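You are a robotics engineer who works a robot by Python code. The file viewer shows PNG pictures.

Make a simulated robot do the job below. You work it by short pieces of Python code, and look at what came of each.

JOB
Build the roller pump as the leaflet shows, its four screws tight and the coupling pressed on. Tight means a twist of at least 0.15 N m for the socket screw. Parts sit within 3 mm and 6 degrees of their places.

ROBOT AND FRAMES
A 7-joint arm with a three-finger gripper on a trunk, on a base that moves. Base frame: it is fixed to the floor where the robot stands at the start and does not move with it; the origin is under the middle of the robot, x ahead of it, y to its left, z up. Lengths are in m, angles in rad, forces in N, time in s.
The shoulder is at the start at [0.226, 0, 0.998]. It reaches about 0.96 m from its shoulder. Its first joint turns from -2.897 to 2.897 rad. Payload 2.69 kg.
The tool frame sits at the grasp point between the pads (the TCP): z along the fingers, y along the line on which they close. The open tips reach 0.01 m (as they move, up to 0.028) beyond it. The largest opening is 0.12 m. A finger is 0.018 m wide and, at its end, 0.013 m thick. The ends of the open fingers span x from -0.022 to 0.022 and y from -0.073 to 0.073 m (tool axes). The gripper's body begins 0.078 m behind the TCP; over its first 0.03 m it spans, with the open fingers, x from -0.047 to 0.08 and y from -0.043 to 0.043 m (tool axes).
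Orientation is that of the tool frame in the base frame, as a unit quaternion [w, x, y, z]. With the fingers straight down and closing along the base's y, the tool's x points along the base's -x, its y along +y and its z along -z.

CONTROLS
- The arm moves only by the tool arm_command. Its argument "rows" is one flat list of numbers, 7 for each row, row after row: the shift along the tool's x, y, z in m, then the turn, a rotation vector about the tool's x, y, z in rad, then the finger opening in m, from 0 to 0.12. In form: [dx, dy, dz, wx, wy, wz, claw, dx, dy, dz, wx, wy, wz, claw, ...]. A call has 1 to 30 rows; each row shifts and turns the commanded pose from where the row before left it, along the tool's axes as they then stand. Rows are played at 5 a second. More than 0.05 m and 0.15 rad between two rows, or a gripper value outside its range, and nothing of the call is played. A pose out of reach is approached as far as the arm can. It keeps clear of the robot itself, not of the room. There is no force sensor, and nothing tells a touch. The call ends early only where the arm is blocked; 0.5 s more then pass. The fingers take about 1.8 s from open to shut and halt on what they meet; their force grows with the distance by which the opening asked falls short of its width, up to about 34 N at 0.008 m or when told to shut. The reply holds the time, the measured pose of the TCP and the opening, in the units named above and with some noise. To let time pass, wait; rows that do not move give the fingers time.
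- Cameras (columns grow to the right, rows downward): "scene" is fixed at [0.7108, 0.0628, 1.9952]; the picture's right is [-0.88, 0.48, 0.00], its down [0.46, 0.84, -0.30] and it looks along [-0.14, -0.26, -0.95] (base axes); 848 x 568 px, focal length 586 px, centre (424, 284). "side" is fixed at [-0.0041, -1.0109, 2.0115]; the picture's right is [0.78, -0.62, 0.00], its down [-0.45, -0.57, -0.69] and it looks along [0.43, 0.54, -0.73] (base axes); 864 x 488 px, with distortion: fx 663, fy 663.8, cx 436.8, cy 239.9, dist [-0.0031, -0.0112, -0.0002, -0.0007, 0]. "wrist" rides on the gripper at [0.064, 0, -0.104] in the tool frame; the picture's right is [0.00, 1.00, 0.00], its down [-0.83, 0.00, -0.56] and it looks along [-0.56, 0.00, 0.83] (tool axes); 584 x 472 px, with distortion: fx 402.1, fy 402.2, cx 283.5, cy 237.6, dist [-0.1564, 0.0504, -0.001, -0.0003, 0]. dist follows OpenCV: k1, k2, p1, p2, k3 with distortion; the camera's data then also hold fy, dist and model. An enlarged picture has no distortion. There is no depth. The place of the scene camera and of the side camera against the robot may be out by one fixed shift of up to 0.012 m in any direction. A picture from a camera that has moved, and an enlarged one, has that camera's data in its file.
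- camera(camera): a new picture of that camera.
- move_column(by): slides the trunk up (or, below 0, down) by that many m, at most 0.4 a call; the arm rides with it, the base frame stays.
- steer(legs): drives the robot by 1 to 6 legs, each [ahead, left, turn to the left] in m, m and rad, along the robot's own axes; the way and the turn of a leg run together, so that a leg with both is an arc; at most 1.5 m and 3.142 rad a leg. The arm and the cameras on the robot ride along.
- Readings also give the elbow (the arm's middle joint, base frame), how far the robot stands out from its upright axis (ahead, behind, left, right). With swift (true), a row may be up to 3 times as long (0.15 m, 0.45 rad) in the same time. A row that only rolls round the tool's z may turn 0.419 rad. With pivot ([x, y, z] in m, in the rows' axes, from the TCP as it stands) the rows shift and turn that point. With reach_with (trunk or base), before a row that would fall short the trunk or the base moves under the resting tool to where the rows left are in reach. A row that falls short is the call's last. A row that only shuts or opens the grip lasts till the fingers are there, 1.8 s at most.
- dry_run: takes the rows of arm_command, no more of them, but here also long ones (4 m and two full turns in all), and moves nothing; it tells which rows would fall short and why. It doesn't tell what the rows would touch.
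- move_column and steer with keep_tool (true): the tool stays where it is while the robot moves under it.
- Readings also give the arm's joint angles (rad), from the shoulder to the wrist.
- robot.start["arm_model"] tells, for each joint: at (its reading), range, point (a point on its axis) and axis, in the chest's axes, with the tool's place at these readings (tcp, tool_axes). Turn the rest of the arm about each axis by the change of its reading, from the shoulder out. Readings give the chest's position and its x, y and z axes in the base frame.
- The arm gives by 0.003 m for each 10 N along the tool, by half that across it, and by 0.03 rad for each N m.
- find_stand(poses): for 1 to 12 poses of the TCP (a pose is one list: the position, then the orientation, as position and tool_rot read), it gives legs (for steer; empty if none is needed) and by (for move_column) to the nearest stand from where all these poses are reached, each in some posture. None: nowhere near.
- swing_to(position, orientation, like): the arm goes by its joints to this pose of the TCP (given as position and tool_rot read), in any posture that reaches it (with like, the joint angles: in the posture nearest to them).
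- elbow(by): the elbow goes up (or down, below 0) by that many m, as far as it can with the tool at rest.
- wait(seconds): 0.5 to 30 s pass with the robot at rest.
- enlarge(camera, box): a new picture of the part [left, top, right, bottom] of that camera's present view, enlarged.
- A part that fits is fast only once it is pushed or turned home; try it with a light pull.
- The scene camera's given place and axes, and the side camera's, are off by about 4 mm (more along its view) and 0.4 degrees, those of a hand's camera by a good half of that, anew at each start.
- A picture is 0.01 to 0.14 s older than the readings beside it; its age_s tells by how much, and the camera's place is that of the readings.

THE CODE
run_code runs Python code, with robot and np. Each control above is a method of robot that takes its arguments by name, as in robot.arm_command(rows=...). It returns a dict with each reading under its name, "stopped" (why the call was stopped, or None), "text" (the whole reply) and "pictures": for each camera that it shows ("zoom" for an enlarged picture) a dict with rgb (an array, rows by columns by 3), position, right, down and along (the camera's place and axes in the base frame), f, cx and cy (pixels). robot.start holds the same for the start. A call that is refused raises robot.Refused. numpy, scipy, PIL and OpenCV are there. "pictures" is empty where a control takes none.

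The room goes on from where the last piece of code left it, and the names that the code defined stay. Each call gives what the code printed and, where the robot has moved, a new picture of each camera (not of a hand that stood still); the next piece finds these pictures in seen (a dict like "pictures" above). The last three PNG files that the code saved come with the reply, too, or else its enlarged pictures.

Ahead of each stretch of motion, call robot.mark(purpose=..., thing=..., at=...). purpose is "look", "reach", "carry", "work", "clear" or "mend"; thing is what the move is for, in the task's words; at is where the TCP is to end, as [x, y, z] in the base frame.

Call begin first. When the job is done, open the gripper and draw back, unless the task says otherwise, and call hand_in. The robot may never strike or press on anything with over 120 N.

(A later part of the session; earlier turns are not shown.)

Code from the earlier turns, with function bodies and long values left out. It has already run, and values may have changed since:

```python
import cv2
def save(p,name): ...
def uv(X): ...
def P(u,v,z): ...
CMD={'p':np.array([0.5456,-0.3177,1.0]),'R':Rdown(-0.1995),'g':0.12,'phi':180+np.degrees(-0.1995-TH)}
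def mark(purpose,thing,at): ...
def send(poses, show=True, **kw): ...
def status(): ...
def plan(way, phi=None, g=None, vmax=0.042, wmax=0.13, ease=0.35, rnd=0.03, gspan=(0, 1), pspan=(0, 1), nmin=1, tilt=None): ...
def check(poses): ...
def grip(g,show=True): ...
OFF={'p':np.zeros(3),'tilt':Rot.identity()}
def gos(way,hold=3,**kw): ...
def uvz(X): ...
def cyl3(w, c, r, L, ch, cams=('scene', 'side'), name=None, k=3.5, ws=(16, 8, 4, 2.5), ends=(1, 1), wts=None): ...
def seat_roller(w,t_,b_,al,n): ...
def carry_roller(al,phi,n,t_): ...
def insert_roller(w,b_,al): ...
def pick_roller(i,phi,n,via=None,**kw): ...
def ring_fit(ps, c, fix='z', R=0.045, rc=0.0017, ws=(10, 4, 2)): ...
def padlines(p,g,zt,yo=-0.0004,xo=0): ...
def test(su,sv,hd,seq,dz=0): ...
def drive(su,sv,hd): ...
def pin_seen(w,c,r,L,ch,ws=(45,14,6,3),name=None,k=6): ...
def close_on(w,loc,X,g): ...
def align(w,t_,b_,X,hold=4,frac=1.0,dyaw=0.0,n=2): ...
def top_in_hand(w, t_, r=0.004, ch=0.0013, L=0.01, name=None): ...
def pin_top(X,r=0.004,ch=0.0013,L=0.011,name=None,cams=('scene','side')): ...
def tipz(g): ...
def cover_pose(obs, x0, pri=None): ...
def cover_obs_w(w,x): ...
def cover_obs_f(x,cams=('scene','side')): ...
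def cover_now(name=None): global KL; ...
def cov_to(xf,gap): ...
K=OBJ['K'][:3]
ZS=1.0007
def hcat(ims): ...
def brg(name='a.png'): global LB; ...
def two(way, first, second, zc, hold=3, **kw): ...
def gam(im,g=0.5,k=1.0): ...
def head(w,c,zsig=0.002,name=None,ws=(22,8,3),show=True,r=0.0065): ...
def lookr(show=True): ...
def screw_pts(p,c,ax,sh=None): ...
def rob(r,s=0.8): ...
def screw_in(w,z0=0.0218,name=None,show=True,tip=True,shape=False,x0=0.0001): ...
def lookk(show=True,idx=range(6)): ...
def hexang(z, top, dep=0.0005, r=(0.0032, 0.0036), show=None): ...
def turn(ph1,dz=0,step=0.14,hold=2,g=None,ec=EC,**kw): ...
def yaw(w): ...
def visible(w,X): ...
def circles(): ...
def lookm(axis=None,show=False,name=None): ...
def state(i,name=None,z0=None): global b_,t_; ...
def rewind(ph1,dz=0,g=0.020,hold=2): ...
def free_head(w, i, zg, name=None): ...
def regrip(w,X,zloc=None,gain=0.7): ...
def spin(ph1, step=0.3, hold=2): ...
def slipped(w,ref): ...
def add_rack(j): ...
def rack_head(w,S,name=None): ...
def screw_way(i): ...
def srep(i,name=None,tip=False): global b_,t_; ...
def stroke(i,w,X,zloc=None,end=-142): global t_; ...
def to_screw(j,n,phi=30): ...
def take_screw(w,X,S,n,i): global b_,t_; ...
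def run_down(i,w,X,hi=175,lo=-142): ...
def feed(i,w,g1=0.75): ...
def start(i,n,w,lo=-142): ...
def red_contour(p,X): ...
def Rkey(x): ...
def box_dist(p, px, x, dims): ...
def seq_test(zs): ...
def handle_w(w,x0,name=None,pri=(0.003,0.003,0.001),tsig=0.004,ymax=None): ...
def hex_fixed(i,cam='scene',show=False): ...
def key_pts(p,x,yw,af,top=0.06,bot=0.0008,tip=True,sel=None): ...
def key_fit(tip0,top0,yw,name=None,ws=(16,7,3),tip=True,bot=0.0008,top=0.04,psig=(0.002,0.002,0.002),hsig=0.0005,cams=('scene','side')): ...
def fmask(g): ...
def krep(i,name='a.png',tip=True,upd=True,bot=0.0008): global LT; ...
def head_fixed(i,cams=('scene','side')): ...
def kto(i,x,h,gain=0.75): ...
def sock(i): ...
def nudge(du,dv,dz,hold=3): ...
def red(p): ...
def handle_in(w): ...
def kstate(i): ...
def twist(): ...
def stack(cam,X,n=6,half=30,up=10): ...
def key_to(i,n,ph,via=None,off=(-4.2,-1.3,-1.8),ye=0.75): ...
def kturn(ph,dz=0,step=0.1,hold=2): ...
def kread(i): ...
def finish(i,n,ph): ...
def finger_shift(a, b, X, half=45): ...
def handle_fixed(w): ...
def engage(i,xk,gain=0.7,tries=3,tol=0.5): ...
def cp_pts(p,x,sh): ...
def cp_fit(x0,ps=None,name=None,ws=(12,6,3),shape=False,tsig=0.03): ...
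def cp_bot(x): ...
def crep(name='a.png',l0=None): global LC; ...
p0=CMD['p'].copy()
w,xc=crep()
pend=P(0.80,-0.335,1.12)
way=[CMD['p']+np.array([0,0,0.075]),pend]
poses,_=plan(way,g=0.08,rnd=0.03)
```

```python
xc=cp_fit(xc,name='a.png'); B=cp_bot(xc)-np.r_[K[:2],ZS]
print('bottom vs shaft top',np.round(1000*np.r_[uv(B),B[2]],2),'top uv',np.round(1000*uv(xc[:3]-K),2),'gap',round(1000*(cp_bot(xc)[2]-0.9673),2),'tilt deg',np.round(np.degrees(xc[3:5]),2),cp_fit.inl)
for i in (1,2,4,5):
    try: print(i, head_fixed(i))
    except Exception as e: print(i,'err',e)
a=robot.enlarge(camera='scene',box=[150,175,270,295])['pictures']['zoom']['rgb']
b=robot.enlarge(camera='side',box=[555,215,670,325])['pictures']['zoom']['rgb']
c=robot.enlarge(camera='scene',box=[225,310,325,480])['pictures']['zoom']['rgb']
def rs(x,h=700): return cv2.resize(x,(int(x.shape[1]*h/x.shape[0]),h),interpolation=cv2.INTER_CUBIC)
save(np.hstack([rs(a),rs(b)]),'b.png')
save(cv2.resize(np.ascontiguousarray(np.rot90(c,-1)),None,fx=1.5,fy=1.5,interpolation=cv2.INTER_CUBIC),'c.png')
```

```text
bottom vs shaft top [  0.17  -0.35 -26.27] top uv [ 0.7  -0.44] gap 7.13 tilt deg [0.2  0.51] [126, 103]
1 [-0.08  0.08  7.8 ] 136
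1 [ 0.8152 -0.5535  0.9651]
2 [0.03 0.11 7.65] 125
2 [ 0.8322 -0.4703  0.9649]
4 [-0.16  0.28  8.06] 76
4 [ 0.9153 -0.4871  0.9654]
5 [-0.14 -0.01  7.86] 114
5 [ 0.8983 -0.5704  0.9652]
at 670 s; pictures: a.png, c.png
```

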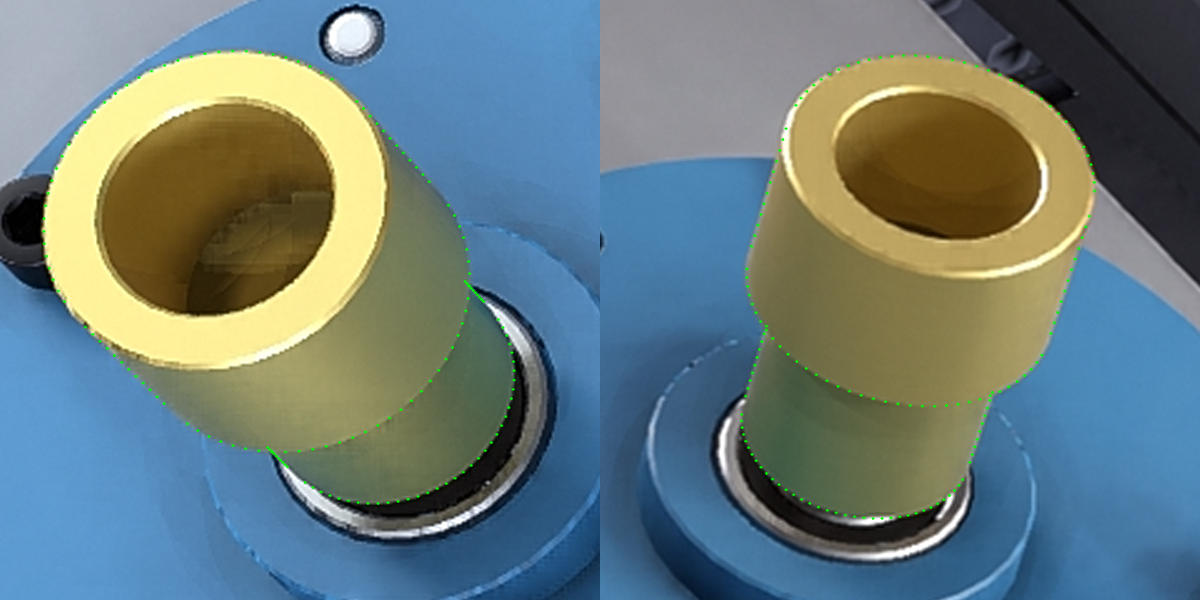

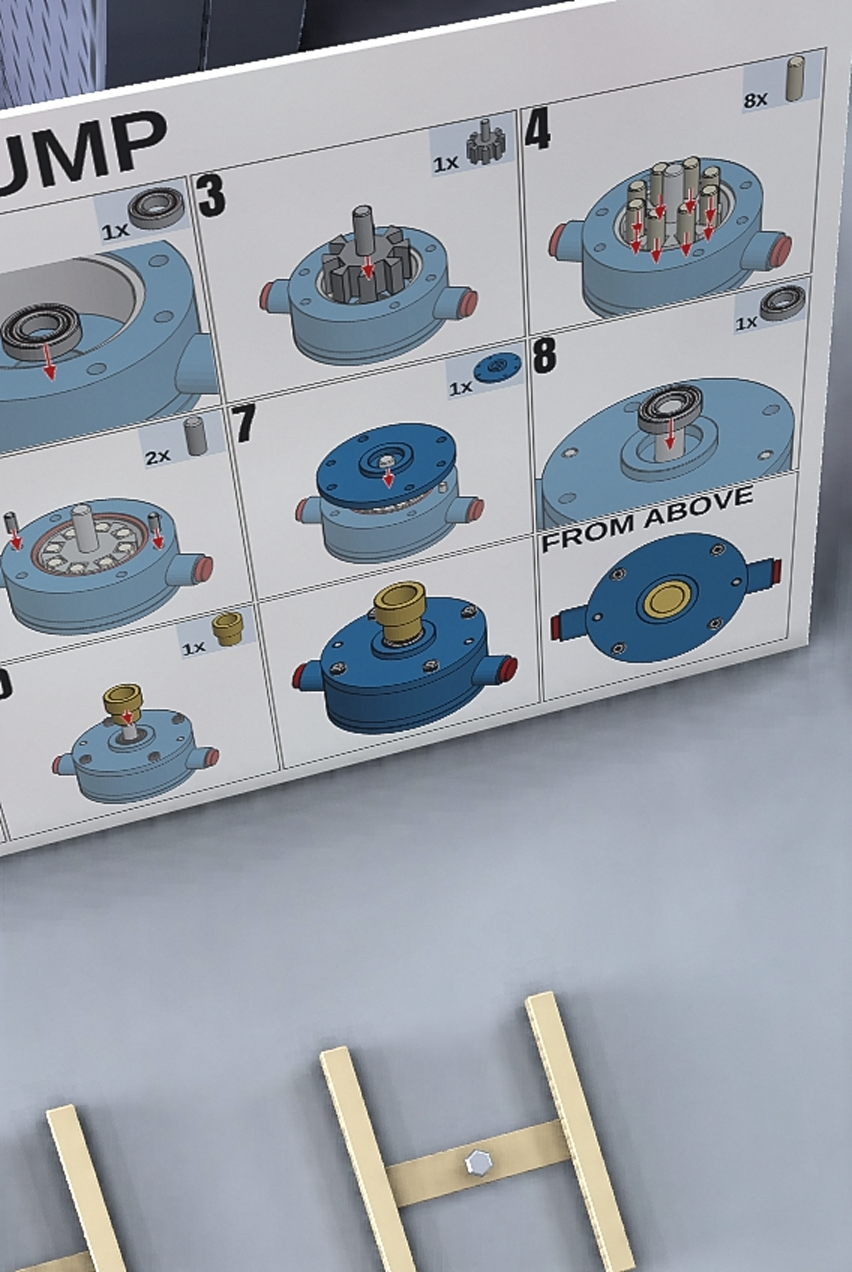

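```python
from PIL import Image
Image.fromarray(np.hstack([rs(a,560),rs(b,560)])).save('final.png')
```

```text
at 670 s; pictures: final.png
```

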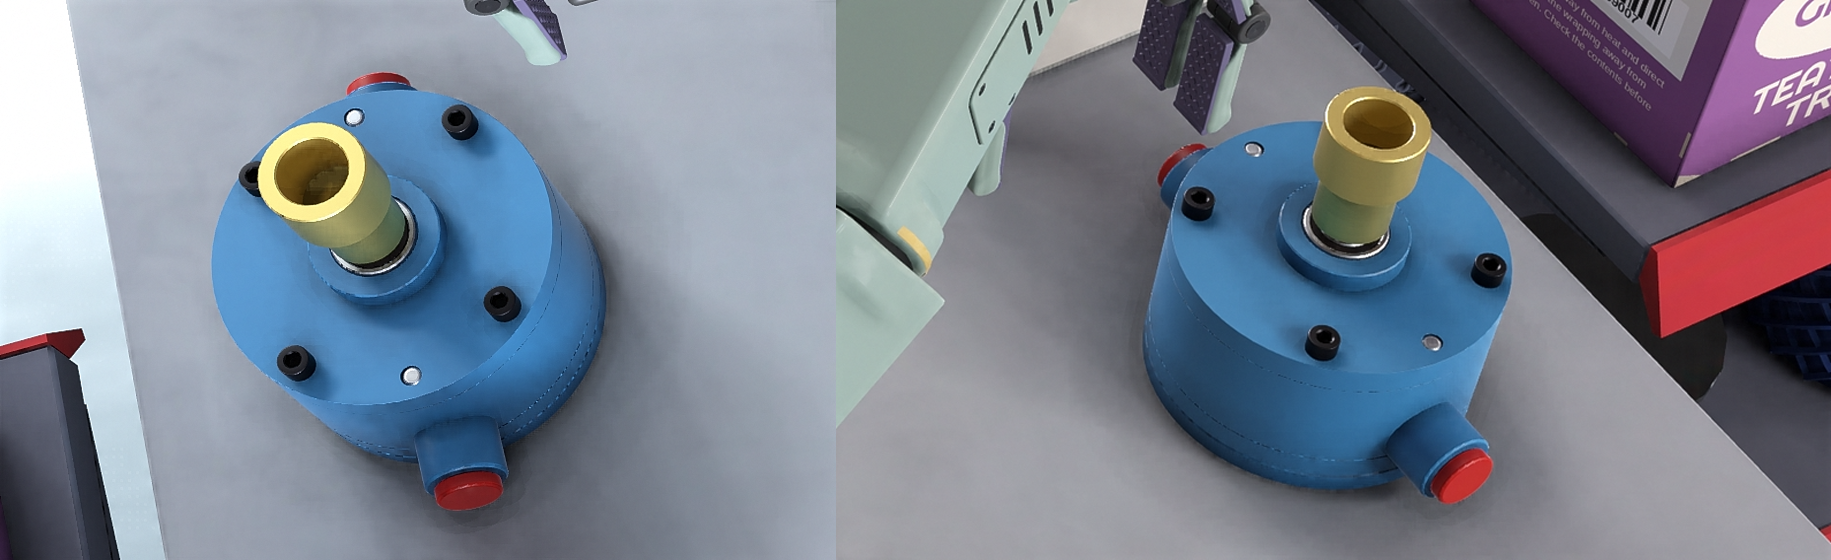

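Request:
hand_in()

```text
Handed in.
```

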